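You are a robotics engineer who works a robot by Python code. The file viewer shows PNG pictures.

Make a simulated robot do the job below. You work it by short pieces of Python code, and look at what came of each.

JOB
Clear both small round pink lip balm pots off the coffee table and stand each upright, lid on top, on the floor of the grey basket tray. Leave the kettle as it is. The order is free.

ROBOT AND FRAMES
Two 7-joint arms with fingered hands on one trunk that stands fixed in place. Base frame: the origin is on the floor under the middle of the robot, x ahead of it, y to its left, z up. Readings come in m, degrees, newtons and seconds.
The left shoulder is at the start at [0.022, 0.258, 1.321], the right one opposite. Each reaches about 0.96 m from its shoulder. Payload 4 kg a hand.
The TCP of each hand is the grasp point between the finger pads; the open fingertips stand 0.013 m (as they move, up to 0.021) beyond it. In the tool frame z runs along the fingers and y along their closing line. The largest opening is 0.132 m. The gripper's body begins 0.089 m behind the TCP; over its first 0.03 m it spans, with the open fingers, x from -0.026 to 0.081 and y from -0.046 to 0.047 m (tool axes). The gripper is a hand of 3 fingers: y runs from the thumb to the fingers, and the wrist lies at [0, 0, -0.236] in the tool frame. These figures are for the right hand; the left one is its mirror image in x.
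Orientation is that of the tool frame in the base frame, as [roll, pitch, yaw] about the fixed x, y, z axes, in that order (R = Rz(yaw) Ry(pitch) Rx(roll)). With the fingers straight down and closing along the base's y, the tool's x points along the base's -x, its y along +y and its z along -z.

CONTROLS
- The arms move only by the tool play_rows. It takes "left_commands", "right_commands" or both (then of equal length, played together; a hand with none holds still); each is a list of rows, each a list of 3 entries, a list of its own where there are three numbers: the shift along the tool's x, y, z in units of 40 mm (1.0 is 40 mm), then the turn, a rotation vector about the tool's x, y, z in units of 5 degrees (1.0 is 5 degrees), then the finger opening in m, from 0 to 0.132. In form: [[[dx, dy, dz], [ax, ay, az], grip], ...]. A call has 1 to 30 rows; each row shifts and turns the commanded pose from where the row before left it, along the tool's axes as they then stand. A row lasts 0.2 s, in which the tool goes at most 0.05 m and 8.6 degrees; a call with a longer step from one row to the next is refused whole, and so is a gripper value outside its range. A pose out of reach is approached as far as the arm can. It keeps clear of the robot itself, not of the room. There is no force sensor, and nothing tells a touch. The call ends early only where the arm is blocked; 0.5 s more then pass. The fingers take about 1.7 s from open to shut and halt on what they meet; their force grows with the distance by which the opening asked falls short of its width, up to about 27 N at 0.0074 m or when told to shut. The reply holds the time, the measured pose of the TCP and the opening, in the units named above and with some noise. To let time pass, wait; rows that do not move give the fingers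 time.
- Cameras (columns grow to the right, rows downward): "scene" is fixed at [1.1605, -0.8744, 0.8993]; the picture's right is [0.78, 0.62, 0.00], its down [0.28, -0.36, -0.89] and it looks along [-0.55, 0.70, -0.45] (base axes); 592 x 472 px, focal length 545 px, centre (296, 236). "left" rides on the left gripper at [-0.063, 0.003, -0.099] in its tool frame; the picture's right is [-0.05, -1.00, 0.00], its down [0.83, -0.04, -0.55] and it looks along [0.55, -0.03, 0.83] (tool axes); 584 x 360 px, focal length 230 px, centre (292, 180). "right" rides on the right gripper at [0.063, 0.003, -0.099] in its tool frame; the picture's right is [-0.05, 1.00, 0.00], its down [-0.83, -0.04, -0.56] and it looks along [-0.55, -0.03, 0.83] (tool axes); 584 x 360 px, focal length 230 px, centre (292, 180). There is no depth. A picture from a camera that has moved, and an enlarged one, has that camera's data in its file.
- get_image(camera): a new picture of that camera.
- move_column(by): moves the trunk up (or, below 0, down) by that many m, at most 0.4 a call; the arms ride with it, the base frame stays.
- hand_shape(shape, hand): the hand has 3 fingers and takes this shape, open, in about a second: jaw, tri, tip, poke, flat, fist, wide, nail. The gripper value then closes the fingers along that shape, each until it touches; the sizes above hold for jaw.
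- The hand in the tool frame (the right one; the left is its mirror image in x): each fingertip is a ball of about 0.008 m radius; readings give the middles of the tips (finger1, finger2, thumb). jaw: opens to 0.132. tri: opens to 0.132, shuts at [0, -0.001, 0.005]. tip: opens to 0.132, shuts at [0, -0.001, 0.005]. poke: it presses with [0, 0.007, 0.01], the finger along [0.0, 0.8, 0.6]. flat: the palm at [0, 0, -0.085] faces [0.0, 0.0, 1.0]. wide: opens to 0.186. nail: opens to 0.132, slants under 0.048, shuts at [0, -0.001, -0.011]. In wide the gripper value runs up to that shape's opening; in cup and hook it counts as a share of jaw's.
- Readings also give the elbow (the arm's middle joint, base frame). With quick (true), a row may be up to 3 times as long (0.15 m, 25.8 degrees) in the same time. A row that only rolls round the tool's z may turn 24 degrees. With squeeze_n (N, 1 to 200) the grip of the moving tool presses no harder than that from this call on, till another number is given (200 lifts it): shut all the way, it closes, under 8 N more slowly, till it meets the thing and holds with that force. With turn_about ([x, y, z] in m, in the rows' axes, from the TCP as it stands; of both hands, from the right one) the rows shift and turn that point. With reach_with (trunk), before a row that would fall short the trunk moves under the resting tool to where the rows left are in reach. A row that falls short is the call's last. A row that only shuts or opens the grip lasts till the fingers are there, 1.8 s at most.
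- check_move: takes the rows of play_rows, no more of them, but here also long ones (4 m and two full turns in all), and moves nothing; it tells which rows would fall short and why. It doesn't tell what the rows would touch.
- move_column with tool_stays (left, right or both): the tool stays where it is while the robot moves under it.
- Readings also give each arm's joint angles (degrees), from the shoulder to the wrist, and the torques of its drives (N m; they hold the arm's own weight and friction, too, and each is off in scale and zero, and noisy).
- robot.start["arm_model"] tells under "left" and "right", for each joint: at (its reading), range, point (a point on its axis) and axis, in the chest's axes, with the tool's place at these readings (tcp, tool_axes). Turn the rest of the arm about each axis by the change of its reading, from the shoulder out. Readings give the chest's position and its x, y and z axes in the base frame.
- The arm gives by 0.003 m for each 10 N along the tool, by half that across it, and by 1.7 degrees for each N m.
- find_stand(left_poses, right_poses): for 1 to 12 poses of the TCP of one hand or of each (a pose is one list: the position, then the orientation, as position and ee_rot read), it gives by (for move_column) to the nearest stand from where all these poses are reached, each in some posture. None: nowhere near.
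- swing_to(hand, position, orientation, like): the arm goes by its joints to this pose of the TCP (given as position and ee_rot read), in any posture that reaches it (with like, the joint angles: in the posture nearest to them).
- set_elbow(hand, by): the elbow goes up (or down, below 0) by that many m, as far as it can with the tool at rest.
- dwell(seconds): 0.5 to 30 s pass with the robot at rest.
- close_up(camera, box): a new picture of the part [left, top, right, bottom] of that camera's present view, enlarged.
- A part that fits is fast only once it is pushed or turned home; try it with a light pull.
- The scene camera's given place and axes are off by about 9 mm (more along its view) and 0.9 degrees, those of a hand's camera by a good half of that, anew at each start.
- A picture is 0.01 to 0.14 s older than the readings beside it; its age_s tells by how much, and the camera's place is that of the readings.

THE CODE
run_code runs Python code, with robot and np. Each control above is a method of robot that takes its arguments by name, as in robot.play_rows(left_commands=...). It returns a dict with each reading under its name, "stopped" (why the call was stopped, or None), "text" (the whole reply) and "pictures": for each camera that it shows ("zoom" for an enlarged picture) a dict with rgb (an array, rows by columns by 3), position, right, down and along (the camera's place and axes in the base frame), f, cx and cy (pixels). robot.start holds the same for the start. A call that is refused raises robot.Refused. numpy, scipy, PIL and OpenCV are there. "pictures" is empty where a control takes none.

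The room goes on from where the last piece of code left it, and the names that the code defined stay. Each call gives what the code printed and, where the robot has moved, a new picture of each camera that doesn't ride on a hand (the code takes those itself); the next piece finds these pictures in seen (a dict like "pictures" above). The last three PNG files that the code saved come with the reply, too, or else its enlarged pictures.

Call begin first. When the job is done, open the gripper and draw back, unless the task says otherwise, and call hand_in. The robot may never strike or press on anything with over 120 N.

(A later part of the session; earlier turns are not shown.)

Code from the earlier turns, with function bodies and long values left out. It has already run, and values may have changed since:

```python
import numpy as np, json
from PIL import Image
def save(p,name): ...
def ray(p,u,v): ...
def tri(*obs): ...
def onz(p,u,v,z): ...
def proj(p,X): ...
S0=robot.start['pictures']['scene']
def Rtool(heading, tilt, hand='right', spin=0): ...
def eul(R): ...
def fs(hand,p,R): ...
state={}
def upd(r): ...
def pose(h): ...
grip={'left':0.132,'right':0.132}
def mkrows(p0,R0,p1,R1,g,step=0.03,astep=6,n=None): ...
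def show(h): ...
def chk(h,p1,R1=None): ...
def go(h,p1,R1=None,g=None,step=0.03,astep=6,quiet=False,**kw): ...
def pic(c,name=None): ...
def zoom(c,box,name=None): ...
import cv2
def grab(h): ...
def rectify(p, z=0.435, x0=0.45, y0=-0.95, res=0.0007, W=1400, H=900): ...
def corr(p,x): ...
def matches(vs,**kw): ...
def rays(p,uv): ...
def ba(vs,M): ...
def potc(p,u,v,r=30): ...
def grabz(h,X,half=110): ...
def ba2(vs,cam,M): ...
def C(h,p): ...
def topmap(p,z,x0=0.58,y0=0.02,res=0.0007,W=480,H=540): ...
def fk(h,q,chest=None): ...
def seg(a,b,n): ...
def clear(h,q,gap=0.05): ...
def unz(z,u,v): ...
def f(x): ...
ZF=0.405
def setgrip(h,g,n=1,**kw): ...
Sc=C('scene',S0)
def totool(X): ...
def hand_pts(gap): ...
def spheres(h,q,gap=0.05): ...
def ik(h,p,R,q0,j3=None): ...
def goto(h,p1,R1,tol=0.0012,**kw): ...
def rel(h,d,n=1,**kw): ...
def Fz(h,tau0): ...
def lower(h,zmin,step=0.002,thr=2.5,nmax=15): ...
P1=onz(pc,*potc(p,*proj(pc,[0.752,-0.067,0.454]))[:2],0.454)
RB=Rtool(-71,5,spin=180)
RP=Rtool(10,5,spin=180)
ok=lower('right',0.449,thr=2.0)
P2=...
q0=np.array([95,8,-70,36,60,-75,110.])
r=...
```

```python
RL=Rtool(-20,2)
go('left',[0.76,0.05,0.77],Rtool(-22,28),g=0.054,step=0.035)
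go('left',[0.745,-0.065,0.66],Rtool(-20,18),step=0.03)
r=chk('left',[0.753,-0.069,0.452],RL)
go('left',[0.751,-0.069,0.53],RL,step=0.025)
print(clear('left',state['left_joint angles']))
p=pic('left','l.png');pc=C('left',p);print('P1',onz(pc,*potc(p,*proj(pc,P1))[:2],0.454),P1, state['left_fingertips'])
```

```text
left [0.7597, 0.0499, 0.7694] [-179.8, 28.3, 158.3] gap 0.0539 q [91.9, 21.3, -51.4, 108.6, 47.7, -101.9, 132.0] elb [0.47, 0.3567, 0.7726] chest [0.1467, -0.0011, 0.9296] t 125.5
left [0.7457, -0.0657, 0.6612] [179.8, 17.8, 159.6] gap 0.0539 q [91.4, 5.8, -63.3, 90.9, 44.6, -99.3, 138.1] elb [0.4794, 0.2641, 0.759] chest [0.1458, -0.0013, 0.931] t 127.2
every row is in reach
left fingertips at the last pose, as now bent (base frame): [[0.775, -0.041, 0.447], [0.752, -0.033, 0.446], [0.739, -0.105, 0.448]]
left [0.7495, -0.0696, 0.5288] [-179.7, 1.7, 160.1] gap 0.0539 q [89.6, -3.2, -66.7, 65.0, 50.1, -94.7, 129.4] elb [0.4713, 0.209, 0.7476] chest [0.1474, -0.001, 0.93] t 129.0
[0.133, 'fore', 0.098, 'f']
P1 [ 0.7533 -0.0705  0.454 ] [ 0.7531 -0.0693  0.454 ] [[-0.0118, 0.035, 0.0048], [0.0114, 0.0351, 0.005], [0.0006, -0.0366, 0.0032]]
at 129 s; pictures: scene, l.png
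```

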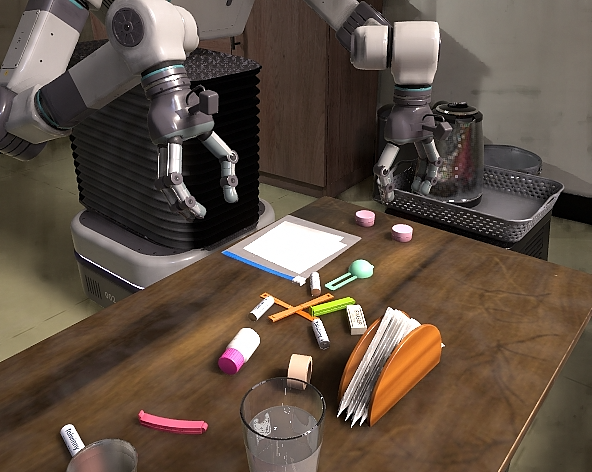

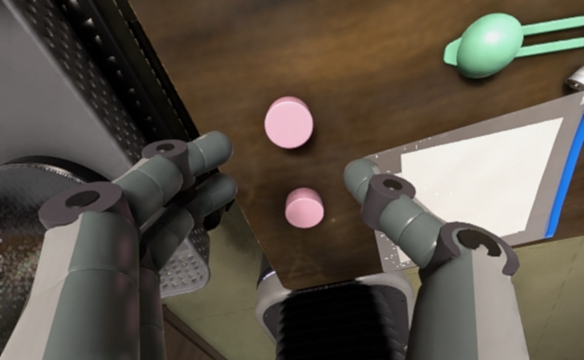

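```python
r=upd(robot.set_elbow(hand='left',by=0.07));print(r['stopped']);show('left')
G1=np.array([0.7532,-0.0700,0.47])
goto('left',G1,RL,step=0.015)
p=pic('left');pc=C('left',p);est=onz(pc,*potc(p,*proj(pc,P1))[:2],0.454);print('P1',est)
goto('left',np.array([0.7532,-0.0700,0.46]),RL,step=0.006);print(state['left_joint torques'])
t,R=pose('left');rel('left',[0,0,0.4525-t[2]],n=3);show('left');print(state['left_joint torques'])
p=pic('left','l.png');zoom('scene',[350,180,450,260],'zs.png')
```

```text
None
left [0.7498, -0.07, 0.5287] [-179.8, 1.7, 160.3] gap 0.0539 q [106.1, 1.7, -91.6, 67.6, 75.7, -81.1, 137.3] elb [0.5054, 0.2379, 0.8275] chest [0.1477, -0.001, 0.9298] t 130.3
left [0.7525, -0.0701, 0.4706] [-180.0, 2.3, 159.7] gap 0.0539 q [101.9, -1.3, -94.7, 60.6, 73.5, -75.4, 134.4] elb [0.4964, 0.2195, 0.8002] chest [0.1475, -0.001, 0.93] t 131.7
P1 [ 0.7533 -0.0702  0.454 ]
left [0.7541, -0.0698, 0.4597] [-179.9, 2.2, 160.2] gap 0.0539 q [101.0, -2.1, -94.9, 58.6, 73.1, -74.7, 134.0] elb [0.49, 0.2163, 0.7917] chest [0.1475, -0.0011, 0.93] t 132.5
[22.57, -3.53, 7.05, 2.69, -0.9, 0.07, -0.08]
left [0.7541, -0.069, 0.4522] [180.0, 2.2, 160.1] gap 0.0539 q [100.3, -2.7, -95.1, 57.2, 72.8, -74.0, 133.4] elb [0.4915, 0.2125, 0.7902] chest [0.1475, -0.0011, 0.93] t 133.4
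[22.95, -4.08, 7.06, 2.31, -0.93, 0.09, -0.07]
at 133 s; pictures: scene, l.png, zs.png
```

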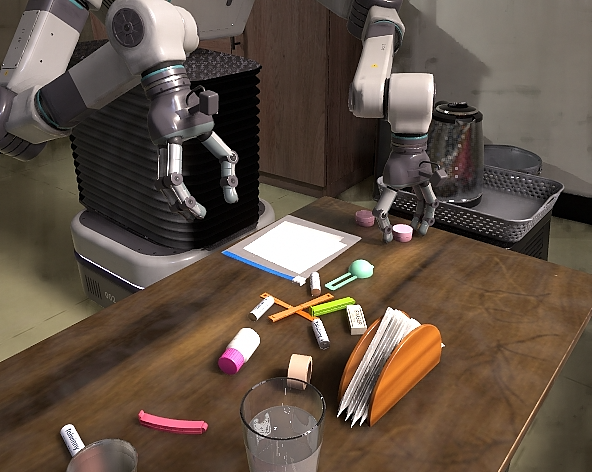

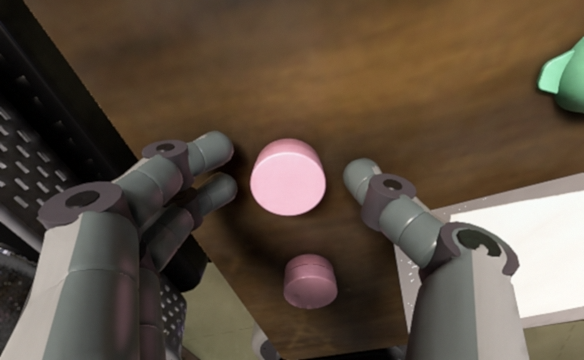

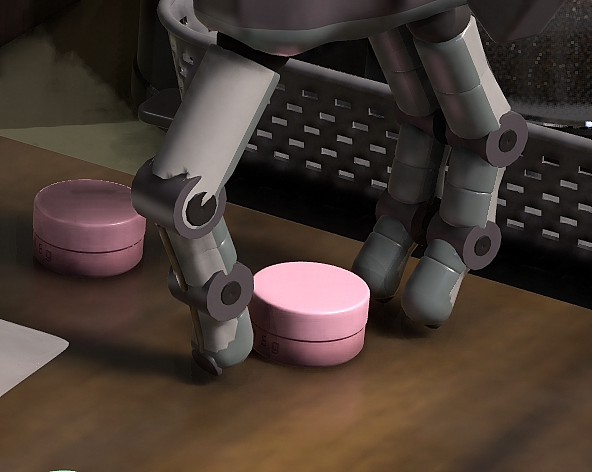

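```python
rel('left',[-0.001,0,-0.0005])
setgrip('left',0.0,squeeze_n=10)
upd(robot.dwell(seconds=0.5));show('left');zpick=state['left_position'][2]
rel('left',[0,0,0.02],n=3)
go('left',[0.755,-0.06,0.525],RL,step=0.02)
print(state['left_fingertips'])
p=pic('left','l.png');c=proj(Sc,state['left_position']);zoom('scene',[c[0]-45,c[1]-40,c[0]+45,c[1]+30],'zs.png')
def simpath(h,wps,R,j3=None):
    q=np.array(state[h+'_joint angles']);p0=pose(h)[0]
    for w in wps:
        for pp in np.linspace(p0,w,4)[1:]:
            q,e=ik(h,pp,R,q,j3 if j3 is not None else q[2]);print(pp.round(3),round(e,1),q.round(0),clear(h,q,0.04))
        p0=np.array(w)
def chkpath(h,wps,R):
    p0,R0=pose(h);rows=[]
    for w in wps:
        rows+=mkrows(p0,R0,w,R,grip[h],0.03,8);p0=np.array(w);R0=R
    print(robot.check_move(**{h+'_commands':rows})['text'])
W1=[[0.81,0.01,0.525],[0.84,0.08,0.525],[0.848,0.143,0.52],[0.848,0.143,0.42]]
simpath('left',W1,RL,-105);chkpath('left',W1,RL)
```

```text
left gap 0.0277 [[-0.0124, 0.0213, 0.0045], [0.0128, 0.0242, 0.0048], [-0.0001, -0.0234, 0.0037]] None
left [0.7529, -0.0702, 0.4528] [-179.9, 1.9, 160.2] gap 0.0282 q [100.2, -2.8, -94.9, 57.1, 73.0, -74.2, 133.2] elb [0.4912, 0.2077, 0.7906] chest [0.1475, -0.0011, 0.93] t 135.9
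left [0.7531, -0.0597, 0.5259] [-179.9, 2.0, 160.2] gap 0.0282 q [105.7, 2.8, -91.5, 68.0, 75.3, -80.7, 136.6] elb [0.5035, 0.2453, 0.8223] chest [0.1475, -0.001, 0.9299] t 138.1
[[-0.0124, 0.0213, 0.0045], [0.0128, 0.0242, 0.0048], [-0.0001, -0.0234, 0.0037]]
[ 0.772 -0.036  0.526] 0.0 [ 115.    2. -105.   65.   89.  -72.  134.] [0.12, 'f', 0.074, 'f']
[ 0.791 -0.013  0.525] 0.0 [ 115.    3. -105.   62.   90.  -72.  130.] [0.106, 'f', 0.058, 'f']
[0.81  0.01  0.525] 0.0 [ 114.    4. -105.   58.   91.  -72.  125.] [0.094, 'f', 0.047, 'f']
[0.82  0.033 0.525] 0.0 [ 115.    5. -105.   58.   92.  -72.  123.] [0.08, 'f', 0.045, 'f']
[0.83  0.057 0.525] 0.0 [ 115.    7. -105.   57.   92.  -72.  120.] [0.071, 'f', 0.049, 'f']
[0.84  0.08  0.525] 0.0 [ 115.    8. -105.   55.   93.  -72.  117.] [0.068, 'f', 0.045, 'f']
[0.843 0.101 0.523] 0.0 [ 115.   11. -105.   56.   93.  -71.  116.] [0.063, 'body', 0.046, 'f']
[0.845 0.122 0.522] 0.0 [ 114.   13. -105.   57.   93.  -71.  115.] [0.057, 'wr', 0.054, 'f']
[0.848 0.143 0.52 ] 0.0 [ 114.   15. -105.   57.   93.  -71.  113.] [0.053, 'body', 0.059, 'f']
[0.848 0.143 0.487] 0.0 [ 111.   13. -105.   53.   92.  -69.  112.] [0.043, 'wr', 0.048, 'f']
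[0.848 0.143 0.453] 0.1 [ 108.   10. -105.   47.   91.  -67.  109.] [0.041, 'wr', 0.033, 'f']
[0.848 0.143 0.42 ] 0.0 [ 104.    5. -105.   38.   92.  -65.  105.] [0.036, 'hous', 0.022, 'f']
every row is in reach
left fingertips at the last pose, as now bent (base frame): [[0.868, 0.158, 0.417], [0.847, 0.17, 0.416], [0.842, 0.121, 0.417]]
at 138 s; pictures: scene, l.png, zs.png
```

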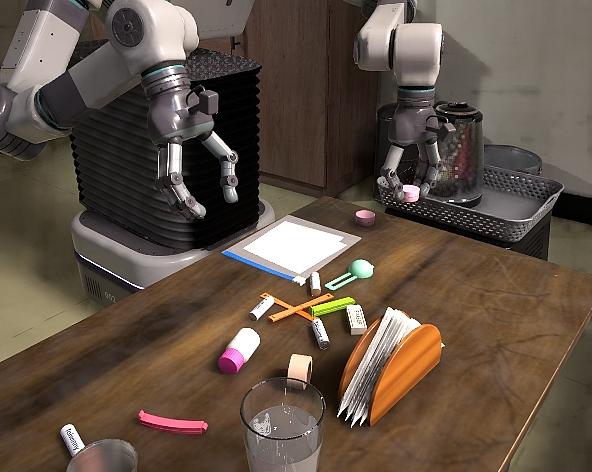

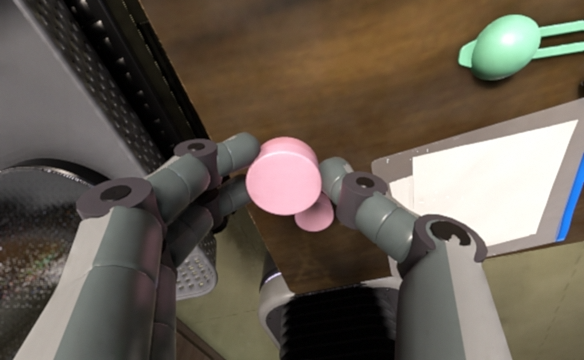

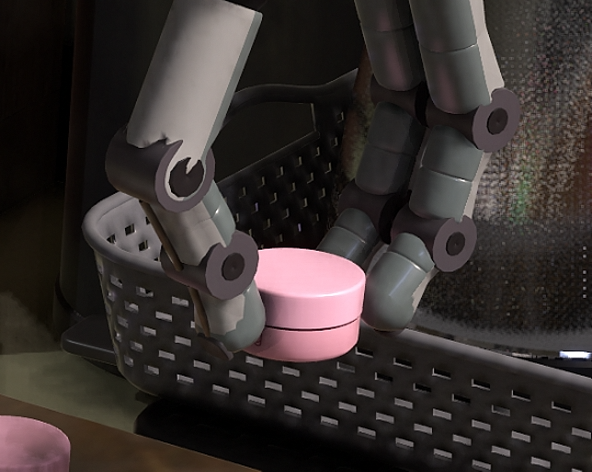

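```python
for w in W1[:3]:
    r=go('left',w,RL,step=0.02);print(clear('left',state['left_joint angles'],0.04))
    if r['stopped']:break
p=pic('left','l.png');zoom('scene',[360,0,592,250],'zs.png')
```

```text
left [0.8107, 0.0108, 0.5252] [-179.9, 1.8, 159.7] gap 0.0282 q [106.5, 5.0, -90.4, 58.3, 77.6, -79.5, 124.1] elb [0.5044, 0.2569, 0.8253] chest [0.1476, -0.0008, 0.9302] t 139.5
[0.091, 'f', 0.048, 'f']
left [0.8391, 0.0797, 0.5249] [179.6, 2.1, 160.2] gap 0.0282 q [107.4, 10.0, -90.3, 56.4, 78.9, -78.7, 117.7] elb [0.5065, 0.2863, 0.8306] chest [0.1479, -0.0023, 0.929] t 141.0
[0.066, 'f', 0.048, 'f']
left [0.8515, 0.1428, 0.5199] [-179.9, 2.2, 159.6] gap 0.0281 q [106.3, 16.1, -88.3, 57.5, 78.7, -78.3, 111.9] elb [0.5002, 0.3225, 0.8287] chest [0.1479, -0.002, 0.929] t 142.4
[0.054, 'body', 0.059, 'f']
at 142 s; pictures: scene, l.png, zs.png
```

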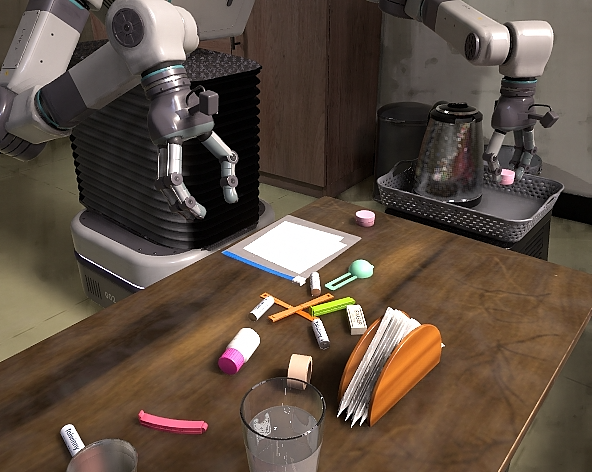

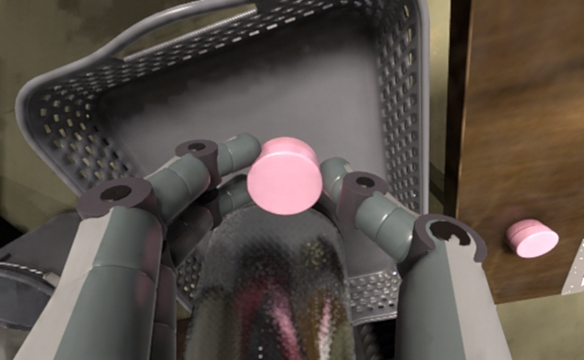

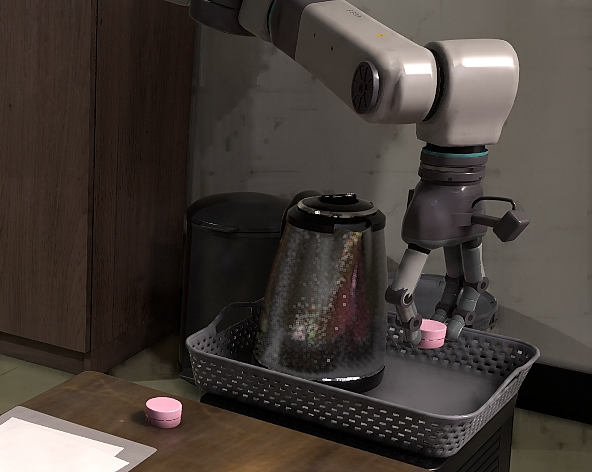

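```python
r=upd(robot.set_elbow(hand='left',by=0.025));show('left')
goto('left',np.array([0.85,0.143,0.455]),RL,step=0.012);print(clear('left',state['left_joint angles'],0.04),state['left_joint torques'])
p=pic('left','l.png');zoom('scene',[390,30,592,250],'zs.png')
```

```text
left [0.8518, 0.1424, 0.5201] [-179.9, 2.2, 159.6] gap 0.0281 q [111.8, 15.6, -99.3, 57.4, 88.2, -73.2, 112.5] elb [0.5035, 0.3202, 0.8557] chest [0.1474, -0.0017, 0.9311] t 143.2
left [0.8507, 0.1428, 0.4554] [179.8, 2.1, 160.3] gap 0.0281 q [106.5, 10.9, -101.5, 48.4, 87.6, -68.1, 109.7] elb [0.5022, 0.294, 0.8218] chest [0.1475, -0.0017, 0.9309] t 146.1
[0.042, 'wr', 0.036, 'f'] [26.0, -1.0, 5.95, 0.42, -0.89, 0.07, -0.06]
at 146 s; pictures: scene, l.png, zs.png
```

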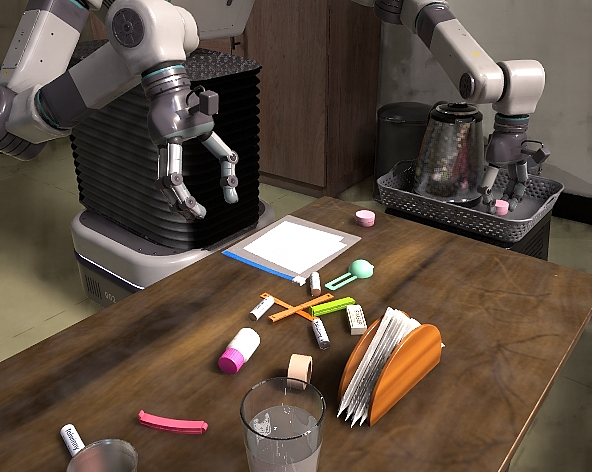

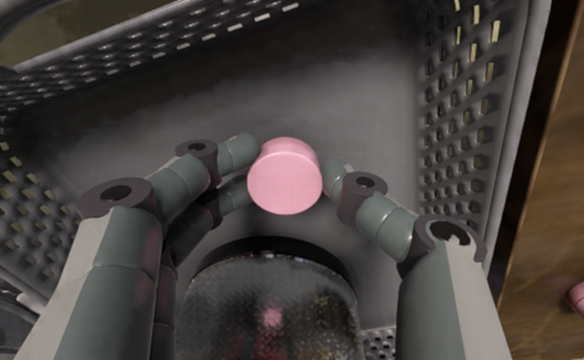

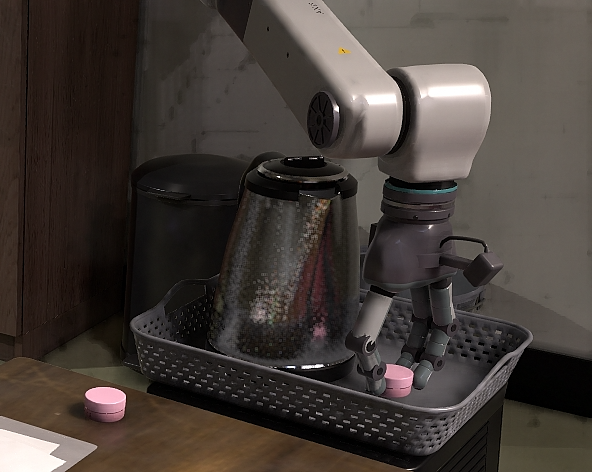

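```python
pc=C('left',p)
for z in (0.40,0.405,0.41,0.415): print(z,np.linalg.norm(onz(pc,268,236,z)[:2]-[0.712,0.2]))
rel('left',[0,0,-0.012],n=3);print(state['left_position'],state['left_joint torques'])
ok=lower('left',0.412,step=0.0025,thr=2.2,nmax=14);print(ok)
show('left');print(clear('left',state['left_joint angles'],0.04))
p=pic('left','l.png');zoom('scene',[410,60,580,245],'zs.png')
```

```text
0.4 0.05679269319199434
0.405 0.061750789468637615
0.41 0.06665200672147839
0.415 0.07163811834491472
[0.8494, 0.1434, 0.4433] [26.21, -1.08, 5.87, 0.52, -0.88, 0.03, -0.04]
[0.8505, 0.1441, 0.4414] [25.97, -1.29, 5.96, 0.22, -0.91, 0.05, -0.1] F 0.0
[0.8498, 0.1438, 0.4387] [26.35, -0.97, 5.43, 0.53, -0.86, 0.0, -0.07] F 0.3
[0.85, 0.1447, 0.4358] [25.19, -2.0, 5.78, 0.19, -0.74, -0.01, -0.14] F 1.2
[0.8501, 0.1433, 0.4344] [23.61, -0.77, 4.61, 0.53, -0.71, -0.16, -0.09] F 4.0
True
left [0.8501, 0.1433, 0.4344] [179.8, 2.1, 160.2] gap 0.0277 q [104.2, 8.4, -101.0, 43.3, 87.1, -66.8, 107.4] elb [0.4991, 0.277, 0.8097] chest [0.1471, -0.0018, 0.9311] t 149.4
[0.041, 'wr', 0.027, 'f']
at 149 s; pictures: scene, l.png, zs.png
```

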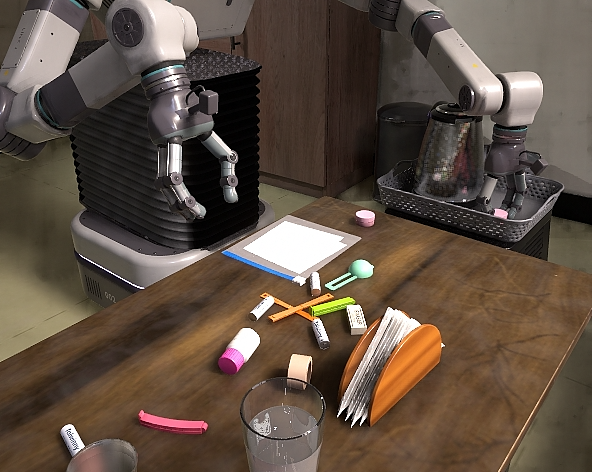

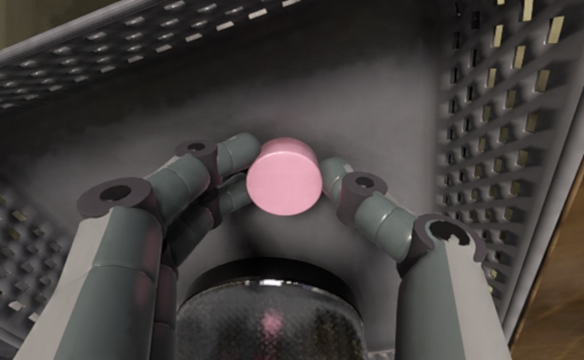

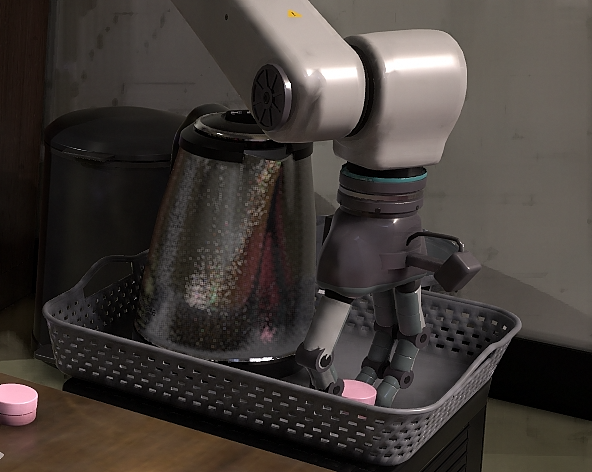

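```python
rel('left',[0,0,0.0015])
setgrip('left',0.048)
upd(robot.dwell(seconds=0.5))
p=pic('left','l0.png')
rel('left',[0,0,0.03],n=4)
go('left',[0.85,0.143,0.525],RL,step=0.015)
p=pic('left','l.png');pc=C('left',p);Q1=onz(pc,*potc(p,*proj(pc,[0.849,0.145,0.437]))[:2],0.437);print('Q1',Q1)
zoom('scene',[410,90,580,245],'zs.png')
```

```text
left gap 0.0472 [[-0.0119, 0.0309, 0.0042], [0.0127, 0.0323, 0.0058], [-0.0001, -0.0325, 0.0049]] None
left [0.8506, 0.1439, 0.5253] [180.0, 1.9, 159.8] gap 0.0469 q [111.7, 15.6, -98.8, 57.3, 88.0, -74.1, 112.4] elb [0.504, 0.3187, 0.8595] chest [0.147, -0.0016, 0.9319] t 154.4
Q1 [0.8511 0.1441 0.437 ]
at 154 s; pictures: scene, l0.png, l.png, zs.png
```

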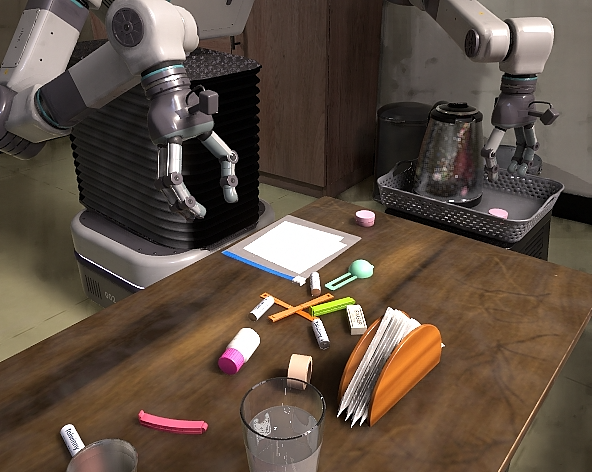

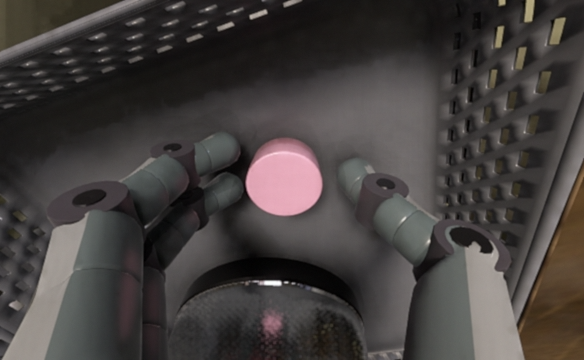

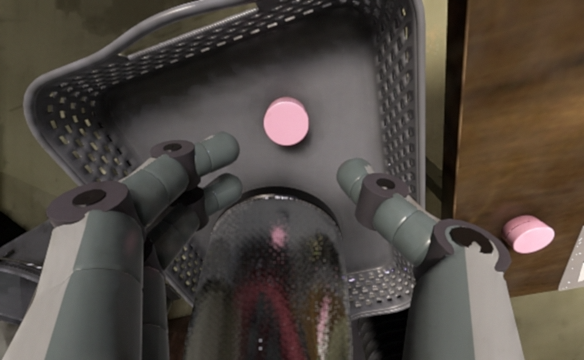

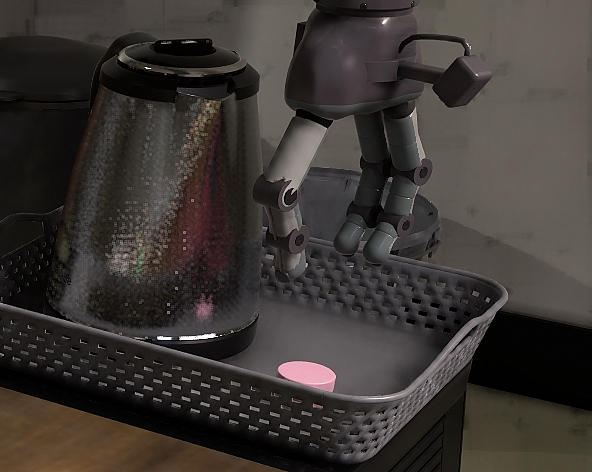

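```python
for w in [[0.84,0.08,0.525],[0.81,0.01,0.525],[0.755,-0.055,0.525],[0.666,-0.057,0.52]]:
    r=go('left',w,RL,g=0.054 if w[1]<0.05 else None,step=0.025)
    if r['stopped']:break
goto('left',np.array([P2[0],P2[1],0.472]),RL,step=0.015)
p=pic('left','l.png');pc=C('left',p);est=onz(pc,*potc(p,*proj(pc,P2))[:2],0.454);print('P2',est,P2)
```

```text
left [0.8394, 0.0805, 0.525] [-179.8, 1.7, 159.7] gap 0.0469 q [112.4, 9.8, -99.8, 56.6, 88.2, -74.2, 117.6] elb [0.5141, 0.2872, 0.857] chest [0.1477, -0.0014, 0.9297] t 155.4
left [0.8108, 0.0088, 0.5253] [179.8, 2.2, 160.2] gap 0.0532 q [112.5, 5.0, -100.8, 59.7, 86.9, -74.0, 126.4] elb [0.5137, 0.2602, 0.8567] chest [0.1477, -0.0016, 0.9296] t 156.8
left [0.7529, -0.0548, 0.5249] [-179.8, 2.0, 160.3] gap 0.0532 q [112.6, 3.1, -101.7, 69.2, 84.9, -74.2, 138.0] elb [0.5136, 0.2438, 0.8556] chest [0.1472, -0.0019, 0.9302] t 158.4
left [0.6673, -0.055, 0.5184] [-179.9, 2.2, 159.9] gap 0.0532 q [113.1, 10.8, -104.0, 91.2, 79.6, -73.7, 152.9] elb [0.5115, 0.2914, 0.8594] chest [0.1463, -0.0009, 0.9301] t 159.7
left [0.6659, -0.057, 0.4726] [179.9, 1.9, 160.4] gap 0.0532 q [109.2, 8.8, -106.8, 87.0, 77.0, -70.3, 152.6] elb [0.5058, 0.2808, 0.8352] chest [0.1461, -0.0009, 0.9306] t 161.4
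P2 [ 0.6664 -0.058   0.454 ] [ 0.6655 -0.0571  0.454 ]
at 161 s; pictures: scene, l.png
```

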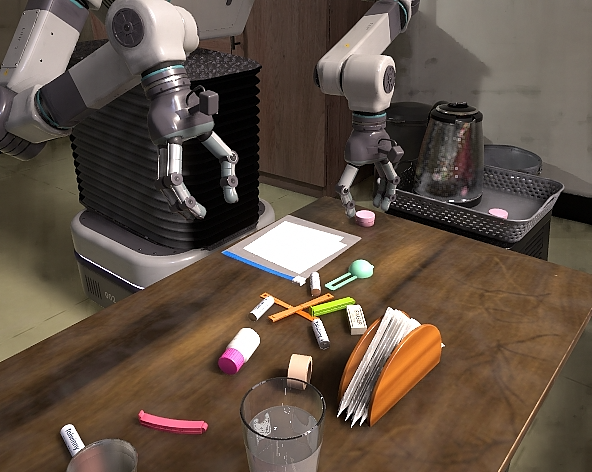

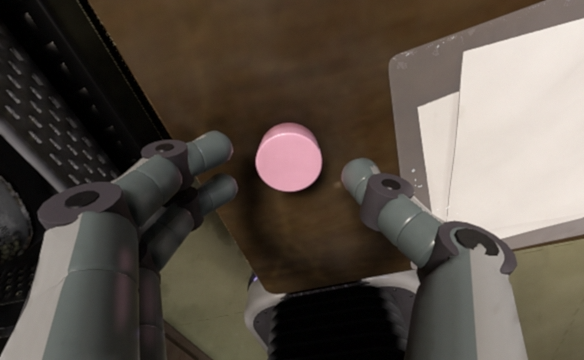

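```python
goto('left',np.array([0.666,-0.0578,0.46]),RL,step=0.006)
t,R=pose('left');rel('left',[0,0,0.4525-t[2]],n=3);show('left')
setgrip('left',0.0,squeeze_n=10)
upd(robot.dwell(seconds=0.5));zpick=state['left_position'][2]
rel('left',[0,0,0.02],n=3)
go('left',[0.67,-0.058,0.525],RL,step=0.02)
go('left',[0.755,-0.055,0.525],RL,step=0.02)
print(state['left_fingertips'])
p=pic('left','l.png');c=proj(Sc,state['left_position']);zoom('scene',[c[0]-45,c[1]-40,c[0]+45,c[1]+30],'zs.png')
W2=[[0.81,0.01,0.525],[0.84,0.08,0.525],[0.853,0.143,0.52],[0.855,0.22,0.52],[0.853,0.22,0.434]]
simpath('left',W2,RL,-105);chkpath('left',W2,RL)
```

```text
left [0.6663, -0.0579, 0.4591] [180.0, 1.8, 159.7] gap 0.0532 q [108.0, 8.1, -107.2, 85.4, 76.3, -69.5, 151.7] elb [0.5042, 0.2752, 0.8298] chest [0.1461, -0.001, 0.9306] t 162.5
left [0.6664, -0.0576, 0.452] [180.0, 1.8, 159.7] gap 0.0532 q [108.4, 7.7, -108.5, 85.0, 76.7, -68.3, 151.9] elb [0.5045, 0.2741, 0.8301] chest [0.1482, -0.0008, 0.9304] t 163.5
left gap 0.0284 [[-0.0118, 0.0214, 0.0055], [0.0121, 0.0257, 0.0049], [0.0006, -0.0227, 0.0042]] None
left [0.6712, -0.0551, 0.5232] [180.0, 1.8, 159.7] gap 0.0285 q [113.5, 10.4, -103.9, 90.3, 80.6, -74.0, 152.1] elb [0.5111, 0.2875, 0.8635] chest [0.1472, -0.0017, 0.9304] t 167.6
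left [0.754, -0.0547, 0.5264] [-180.0, 2.5, 160.2] gap 0.0285 q [112.3, 3.2, -101.4, 69.5, 84.0, -74.2, 138.3] elb [0.5111, 0.2436, 0.8573] chest [0.1472, -0.0018, 0.9307] t 169.1
[[-0.0118, 0.0214, 0.0055], [0.0121, 0.0257, 0.0049], [0.0006, -0.0227, 0.0042]]
[ 0.773 -0.033  0.526] 0.0 [ 115.    3. -105.   66.   89.  -72.  134.] [0.117, 'f', 0.072, 'f']
[ 0.791 -0.012  0.525] 0.0 [ 114.    4. -105.   62.   90.  -72.  130.] [0.105, 'f', 0.057, 'f']
[0.81  0.01  0.525] 0.0 [ 114.    4. -105.   58.   91.  -72.  125.] [0.094, 'f', 0.047, 'f']
[0.82  0.033 0.525] 0.0 [ 114.    5. -105.   58.   92.  -72.  123.] [0.08, 'f', 0.045, 'f']
[0.83  0.057 0.525] 0.0 [ 114.    7. -105.   57.   92.  -72.  120.] [0.071, 'f', 0.049, 'f']
[0.84  0.08  0.525] 0.0 [ 114.    8. -105.   55.   93.  -71.  117.] [0.068, 'f', 0.045, 'f']
[0.844 0.101 0.523] 0.0 [ 114.   10. -105.   55.   93.  -71.  116.] [0.064, 'body', 0.046, 'f']
[0.849 0.122 0.522] 0.0 [ 114.   12. -105.   55.   93.  -71.  114.] [0.06, 'wr', 0.054, 'f']
[0.853 0.143 0.52 ] 0.0 [ 114.   14. -105.   55.   93.  -71.  112.] [0.057, 'body', 0.055, 'f']
[0.854 0.169 0.52 ] 0.0 [ 114.   17. -105.   56.   93.  -71.  110.] [0.053, 'body', 0.054, 'f']
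[0.854 0.194 0.52 ] 0.0 [ 114.   19. -105.   58.   93.  -70.  109.] [0.056, 'body', 0.054, 'f']
[0.855 0.22  0.52 ] 0.0 [ 114.   22. -105.   58.   94.  -70.  107.] [0.053, 'f', 0.054, 'f']
[0.854 0.22  0.491] 0.0 [ 112.   20. -105.   55.   93.  -68.  106.] [0.046, 'body', 0.044, 'f']
[0.854 0.22  0.463] 0.0 [ 109.   18. -105.   51.   92.  -66.  104.] [0.042, 'body', 0.036, 'f']
[0.853 0.22  0.434] 0.1 [ 106.   15. -105.   45.   92.  -64.  101.] [0.036, 'brk', 0.024, 'f']
every row is in reach
left fingertips at the last pose, as now bent (base frame): [[0.871, 0.235, 0.429], [0.85, 0.246, 0.428], [0.845, 0.198, 0.43]]
at 169 s; pictures: scene, l.png, zs.png
```

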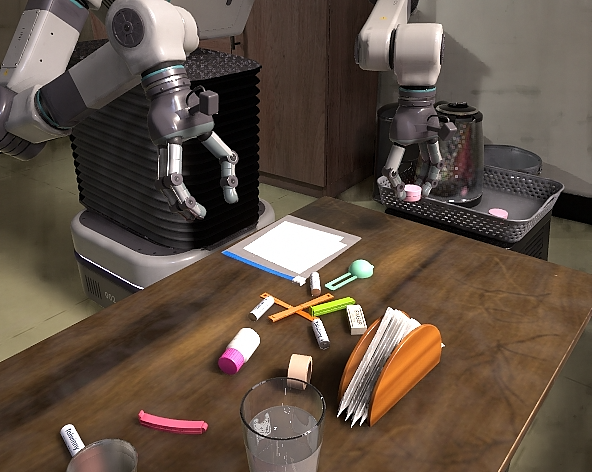

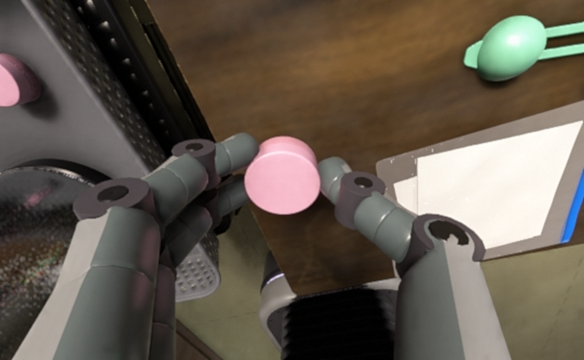

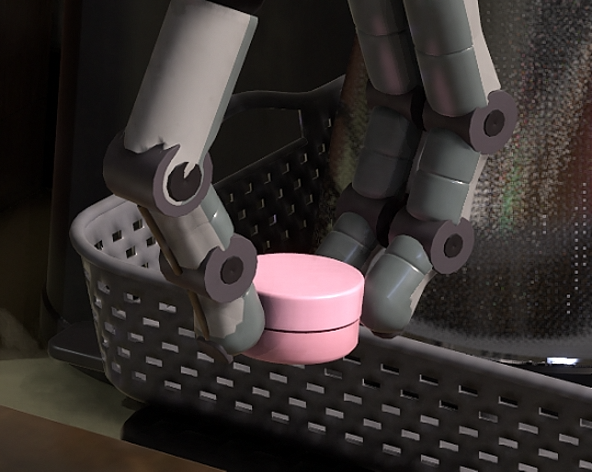

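```python
for w in W2[:4]:
    r=go('left',w,RL,step=0.02)
    if r['stopped']:break
if not r['stopped']:
    if state['left_joint angles'][2]>-100:
        upd(robot.set_elbow(hand='left',by=0.02))
    goto('left',np.array([0.853,0.22,0.46]),RL,step=0.012);print(clear('left',state['left_joint angles'],0.04),state['left_joint torques'])
p=pic('left','l.png');zoom('scene',[400,40,592,245],'zs.png')
```

```text
left [0.8093, 0.0098, 0.525] [179.8, 2.0, 160.3] gap 0.0285 q [112.2, 4.9, -100.4, 59.5, 86.6, -74.4, 126.3] elb [0.5107, 0.2564, 0.8537] chest [0.1489, -0.0018, 0.9298] t 170.5
left [0.8403, 0.0794, 0.5242] [-179.8, 1.6, 159.6] gap 0.0284 q [112.2, 9.1, -99.7, 55.3, 88.4, -74.3, 116.8] elb [0.5132, 0.2823, 0.8537] chest [0.1489, -0.0016, 0.9297] t 171.8
left [0.8534, 0.1418, 0.5205] [179.9, 2.2, 160.0] gap 0.0279 q [111.6, 14.7, -99.6, 55.7, 88.3, -73.1, 112.3] elb [0.5017, 0.3132, 0.8546] chest [0.147, -0.0016, 0.9309] t 173.0
left [0.8553, 0.2206, 0.5192] [180.0, 2.2, 160.0] gap 0.0279 q [111.8, 22.9, -99.3, 59.0, 88.6, -72.5, 107.2] elb [0.4968, 0.3628, 0.8588] chest [0.1472, -0.0012, 0.9304] t 174.3
left [0.8534, 0.2205, 0.4598] [180.0, 2.0, 160.1] gap 0.0279 q [110.0, 18.1, -107.8, 51.3, 94.6, -65.1, 104.1] elb [0.4997, 0.3373, 0.8424] chest [0.1479, -0.0016, 0.9315] t 178.5
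[0.041, 'body', 0.035, 'f'] [25.13, -0.64, 6.23, -0.69, -0.89, 0.05, -0.03]
at 179 s; pictures: scene, l.png, zs.png
```

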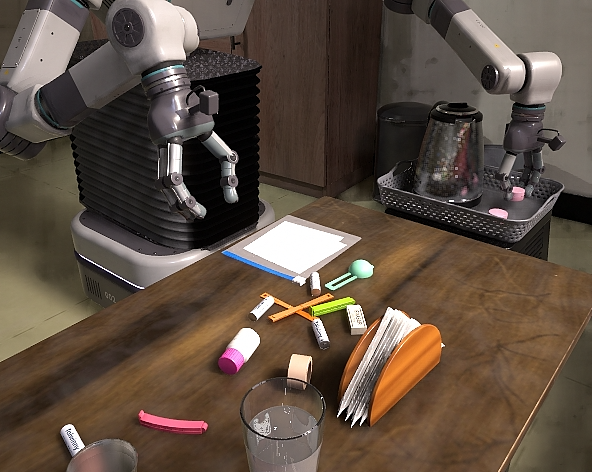

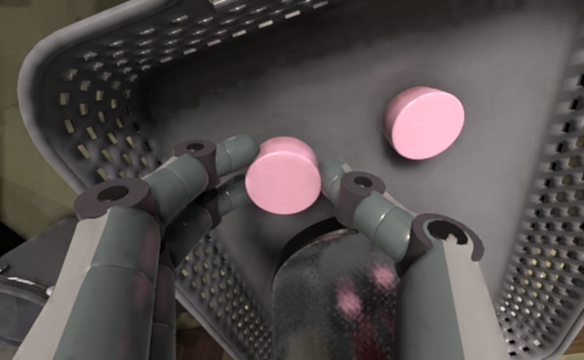

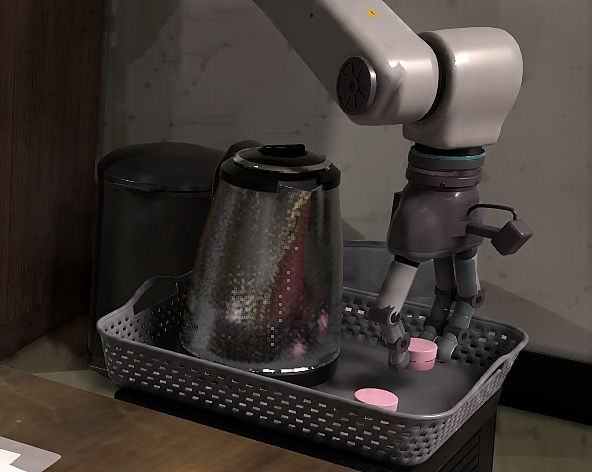

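```python
rel('left',[0,0,-0.016],n=4);print(state['left_position'],state['left_joint torques'])
ok=lower('left',0.428,step=0.0022,thr=2.2,nmax=10);print(ok)
show('left');print(clear('left',state['left_joint angles'],0.04))
p=pic('left','l.png');zoom('scene',[410,60,592,245],'zs.png')
```

```text
[0.8539, 0.22, 0.4426] [26.43, -0.04, 5.99, -0.21, -0.78, -0.02, -0.05]
[0.8542, 0.2196, 0.4405] [26.29, -0.22, 5.53, -0.38, -0.86, 0.0, -0.03] F 0.3
[0.8536, 0.2208, 0.4393] [26.07, -0.15, 5.68, -0.21, -0.83, 0.04, -0.06] F 0.3
[0.8532, 0.2197, 0.4367] [25.74, -0.61, 6.17, -1.01, -0.87, 0.06, -0.07] F -0.2
[0.8538, 0.2204, 0.4354] [25.49, -0.41, 5.76, -0.69, -0.87, 0.05, -0.1] F 0.5
[0.8536, 0.2203, 0.435] [23.34, -0.65, 5.35, -0.63, -0.67, 0.02, -0.1] F 3.3
True
left [0.8536, 0.2203, 0.435] [179.9, 2.0, 160.2] gap 0.0274 q [106.8, 15.2, -107.0, 45.5, 94.2, -63.9, 101.7] elb [0.4968, 0.3169, 0.8234] chest [0.1475, -0.0018, 0.9317] t 182.2
[0.038, 'brk', 0.024, 'f']
at 182 s; pictures: scene, l.png, zs.png
```

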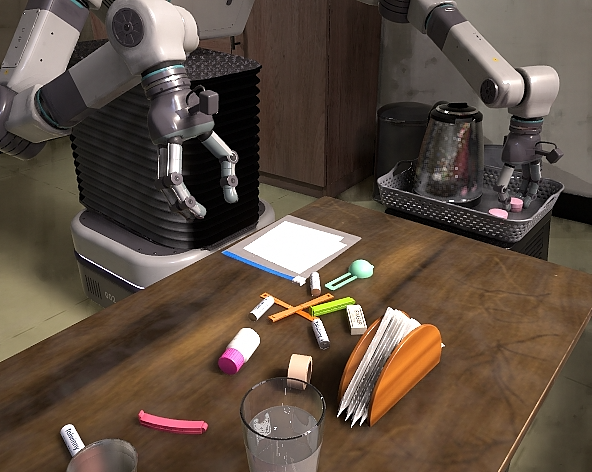

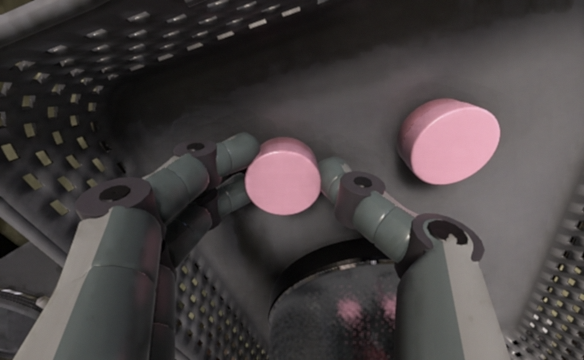

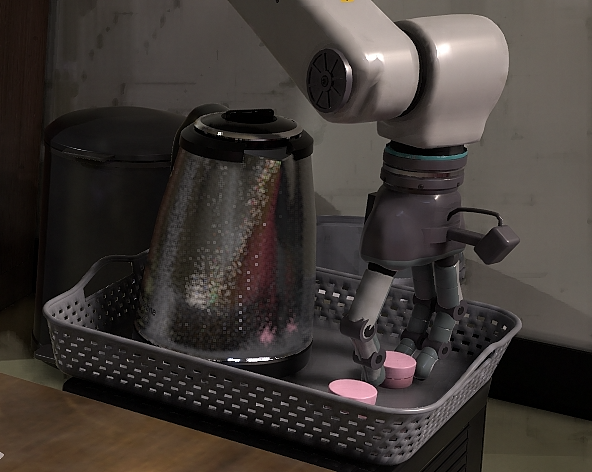

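```python
rel('left',[0,0,0.0012])
setgrip('left',0.048)
upd(robot.dwell(seconds=0.5))
rel('left',[0,0,0.03],n=4)
go('left',[0.855,0.22,0.53],RL,step=0.015)
r=go('left',[0.855,0.22,0.70],RL,step=0.025)
if not r['stopped']:
    go('left',[0.84,0.22,0.76],Rtool(-15,30),g=0.132,step=0.025)
upd(robot.dwell(seconds=2))
p=pic('left');pc=C('left',p);c=proj(p,[0.80,0.18,0.43]);zoom('left',[c[0]-130,c[1]-80,c[0]+130,c[1]+80],'zl.png')
ze=zoom('scene',[360,80,580,260],'zs.png')
S1=pic('scene')
df=np.abs(cv2.GaussianBlur(S1['rgb'],(3,3),0).astype(int)-cv2.GaussianBlur(S0['rgb'],(3,3),0)).max(2)
Image.fromarray(np.hstack([S0['rgb'],S1['rgb'],np.dstack([np.clip(df*3,0,255).astype(np.uint8)]*3)])).save('m.png')
```

```text
left gap 0.052 [[-0.0123, 0.0321, 0.0049], [0.0119, 0.0379, 0.0048], [0.0001, -0.034, 0.0039]] None
left [0.8557, 0.2198, 0.5305] [-180.0, 1.9, 160.1] gap 0.049 q [116.4, 22.7, -105.8, 59.8, 94.6, -70.7, 107.3] elb [0.4956, 0.3599, 0.8781] chest [0.147, -0.0015, 0.9296] t 187.2
left [0.8545, 0.2196, 0.6983] [-179.9, 2.0, 159.8] gap 0.049 q [130.5, 26.6, -102.3, 66.6, 100.5, -84.2, 108.6] elb [0.4932, 0.3847, 0.9585] chest [0.1479, -0.0012, 0.9298] t 189.0
left [0.84, 0.2212, 0.7619] [-179.9, 29.9, 164.9] gap 0.1323 q [136.4, 48.5, -104.1, 102.2, 79.7, -62.0, 132.6] elb [0.4159, 0.4897, 0.9716] chest [0.1468, -0.0006, 0.9301] t 190.5
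at 193 s; pictures: scene, zl.png, zs.png, m.png
```

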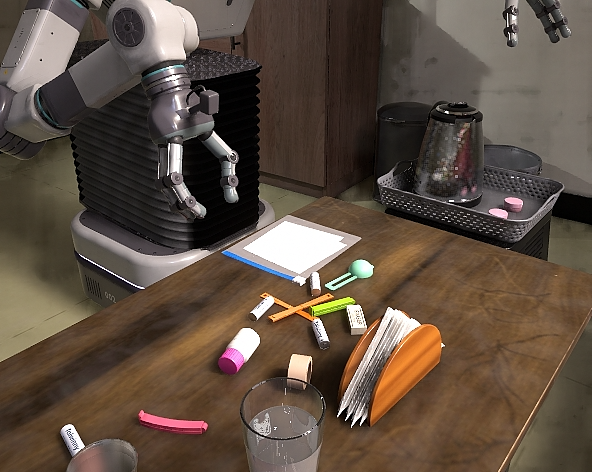

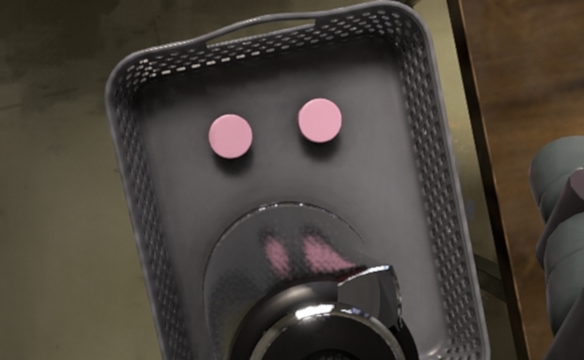

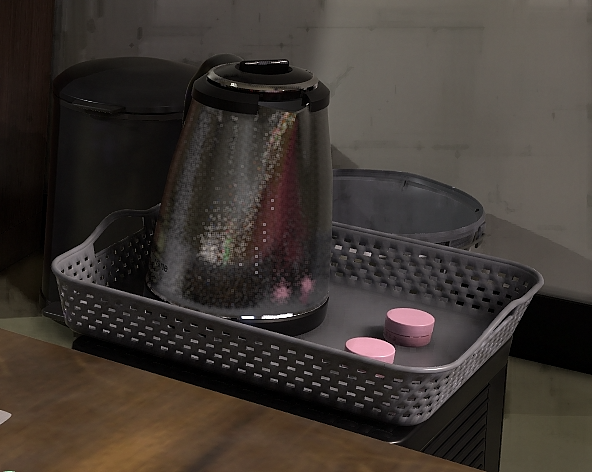

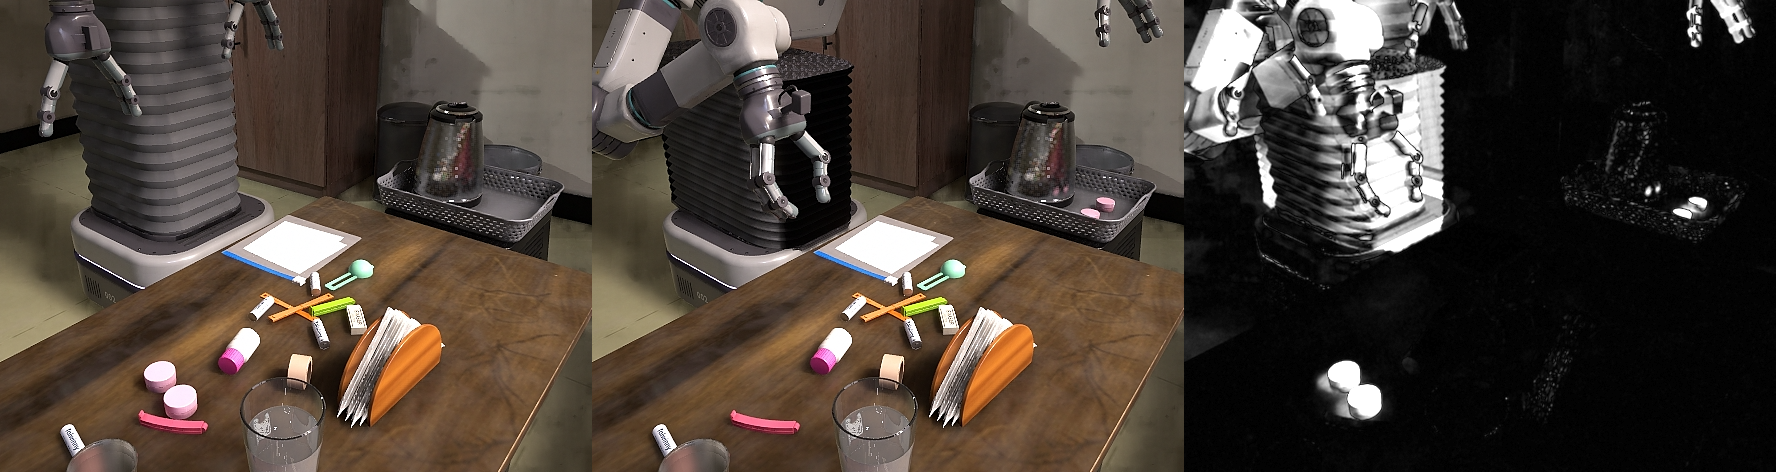

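```python
go('left',[0.74,0.33,0.80],Rtool(-10,35),step=0.03)
go('right',[0.62,-0.44,0.66],Rtool(0,32,spin=180),g=0.132,step=0.02)
upd(robot.dwell(seconds=2));show('left');show('right')
zoom('scene',[465,180,545,240],'zs.png')
```

```text
left [0.74, 0.3326, 0.7996] [179.9, 35.0, 170.1] gap 0.1323 q [143.2, 74.6, -103.7, 124.7, 75.3, -66.4, 134.1] elb [0.292, 0.5787, 0.9454] chest [0.1494, 0.0, 0.9256] t 194.7
right [0.6217, -0.4393, 0.661] [-179.8, -32.1, -0.2] gap 0.1305 q [24.5, 37.5, 14.7, 136.1, 38.7, -96.5, 107.7] elb [0.1801, -0.4699, 0.6455] chest [0.1471, 0.0012, 0.9299] t 196.0
left [0.7394, 0.3314, 0.7993] [179.9, 35.0, 170.1] gap 0.1323 q [142.6, 74.3, -104.1, 124.5, 74.8, -65.9, 134.3] elb [0.2942, 0.5762, 0.9488] chest [0.1472, 0.0011, 0.9299] t 198.0
right [0.6218, -0.4396, 0.6609] [-179.8, -32.1, -0.2] gap 0.1312 q [24.6, 37.6, 14.7, 136.1, 38.7, -96.5, 107.7] elb [0.1772, -0.4739, 0.6458] chest [0.1472, 0.0011, 0.9299] t 198.0
at 198 s; pictures: scene, zs.png
```

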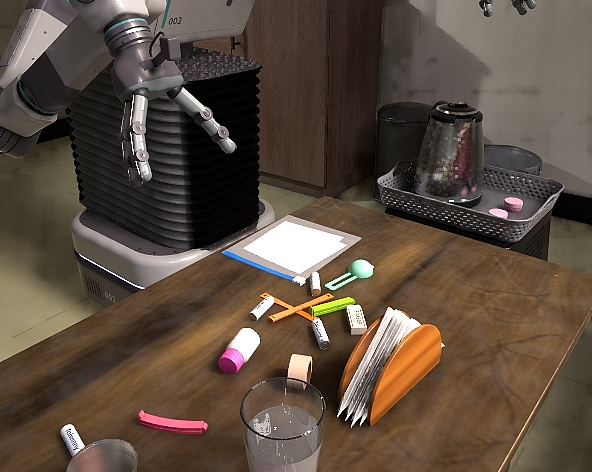

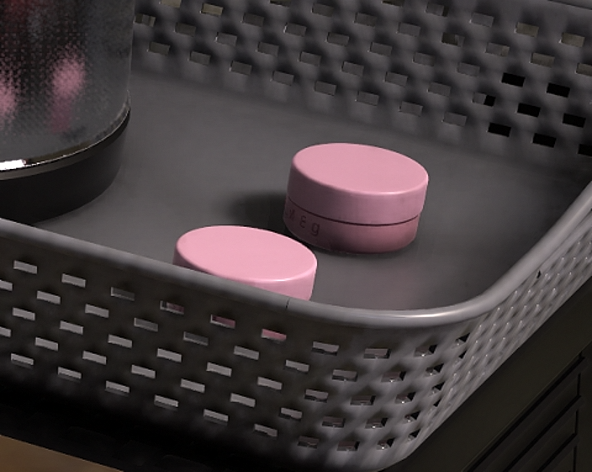

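Request:
hand_in()

```text
Handed in.
```

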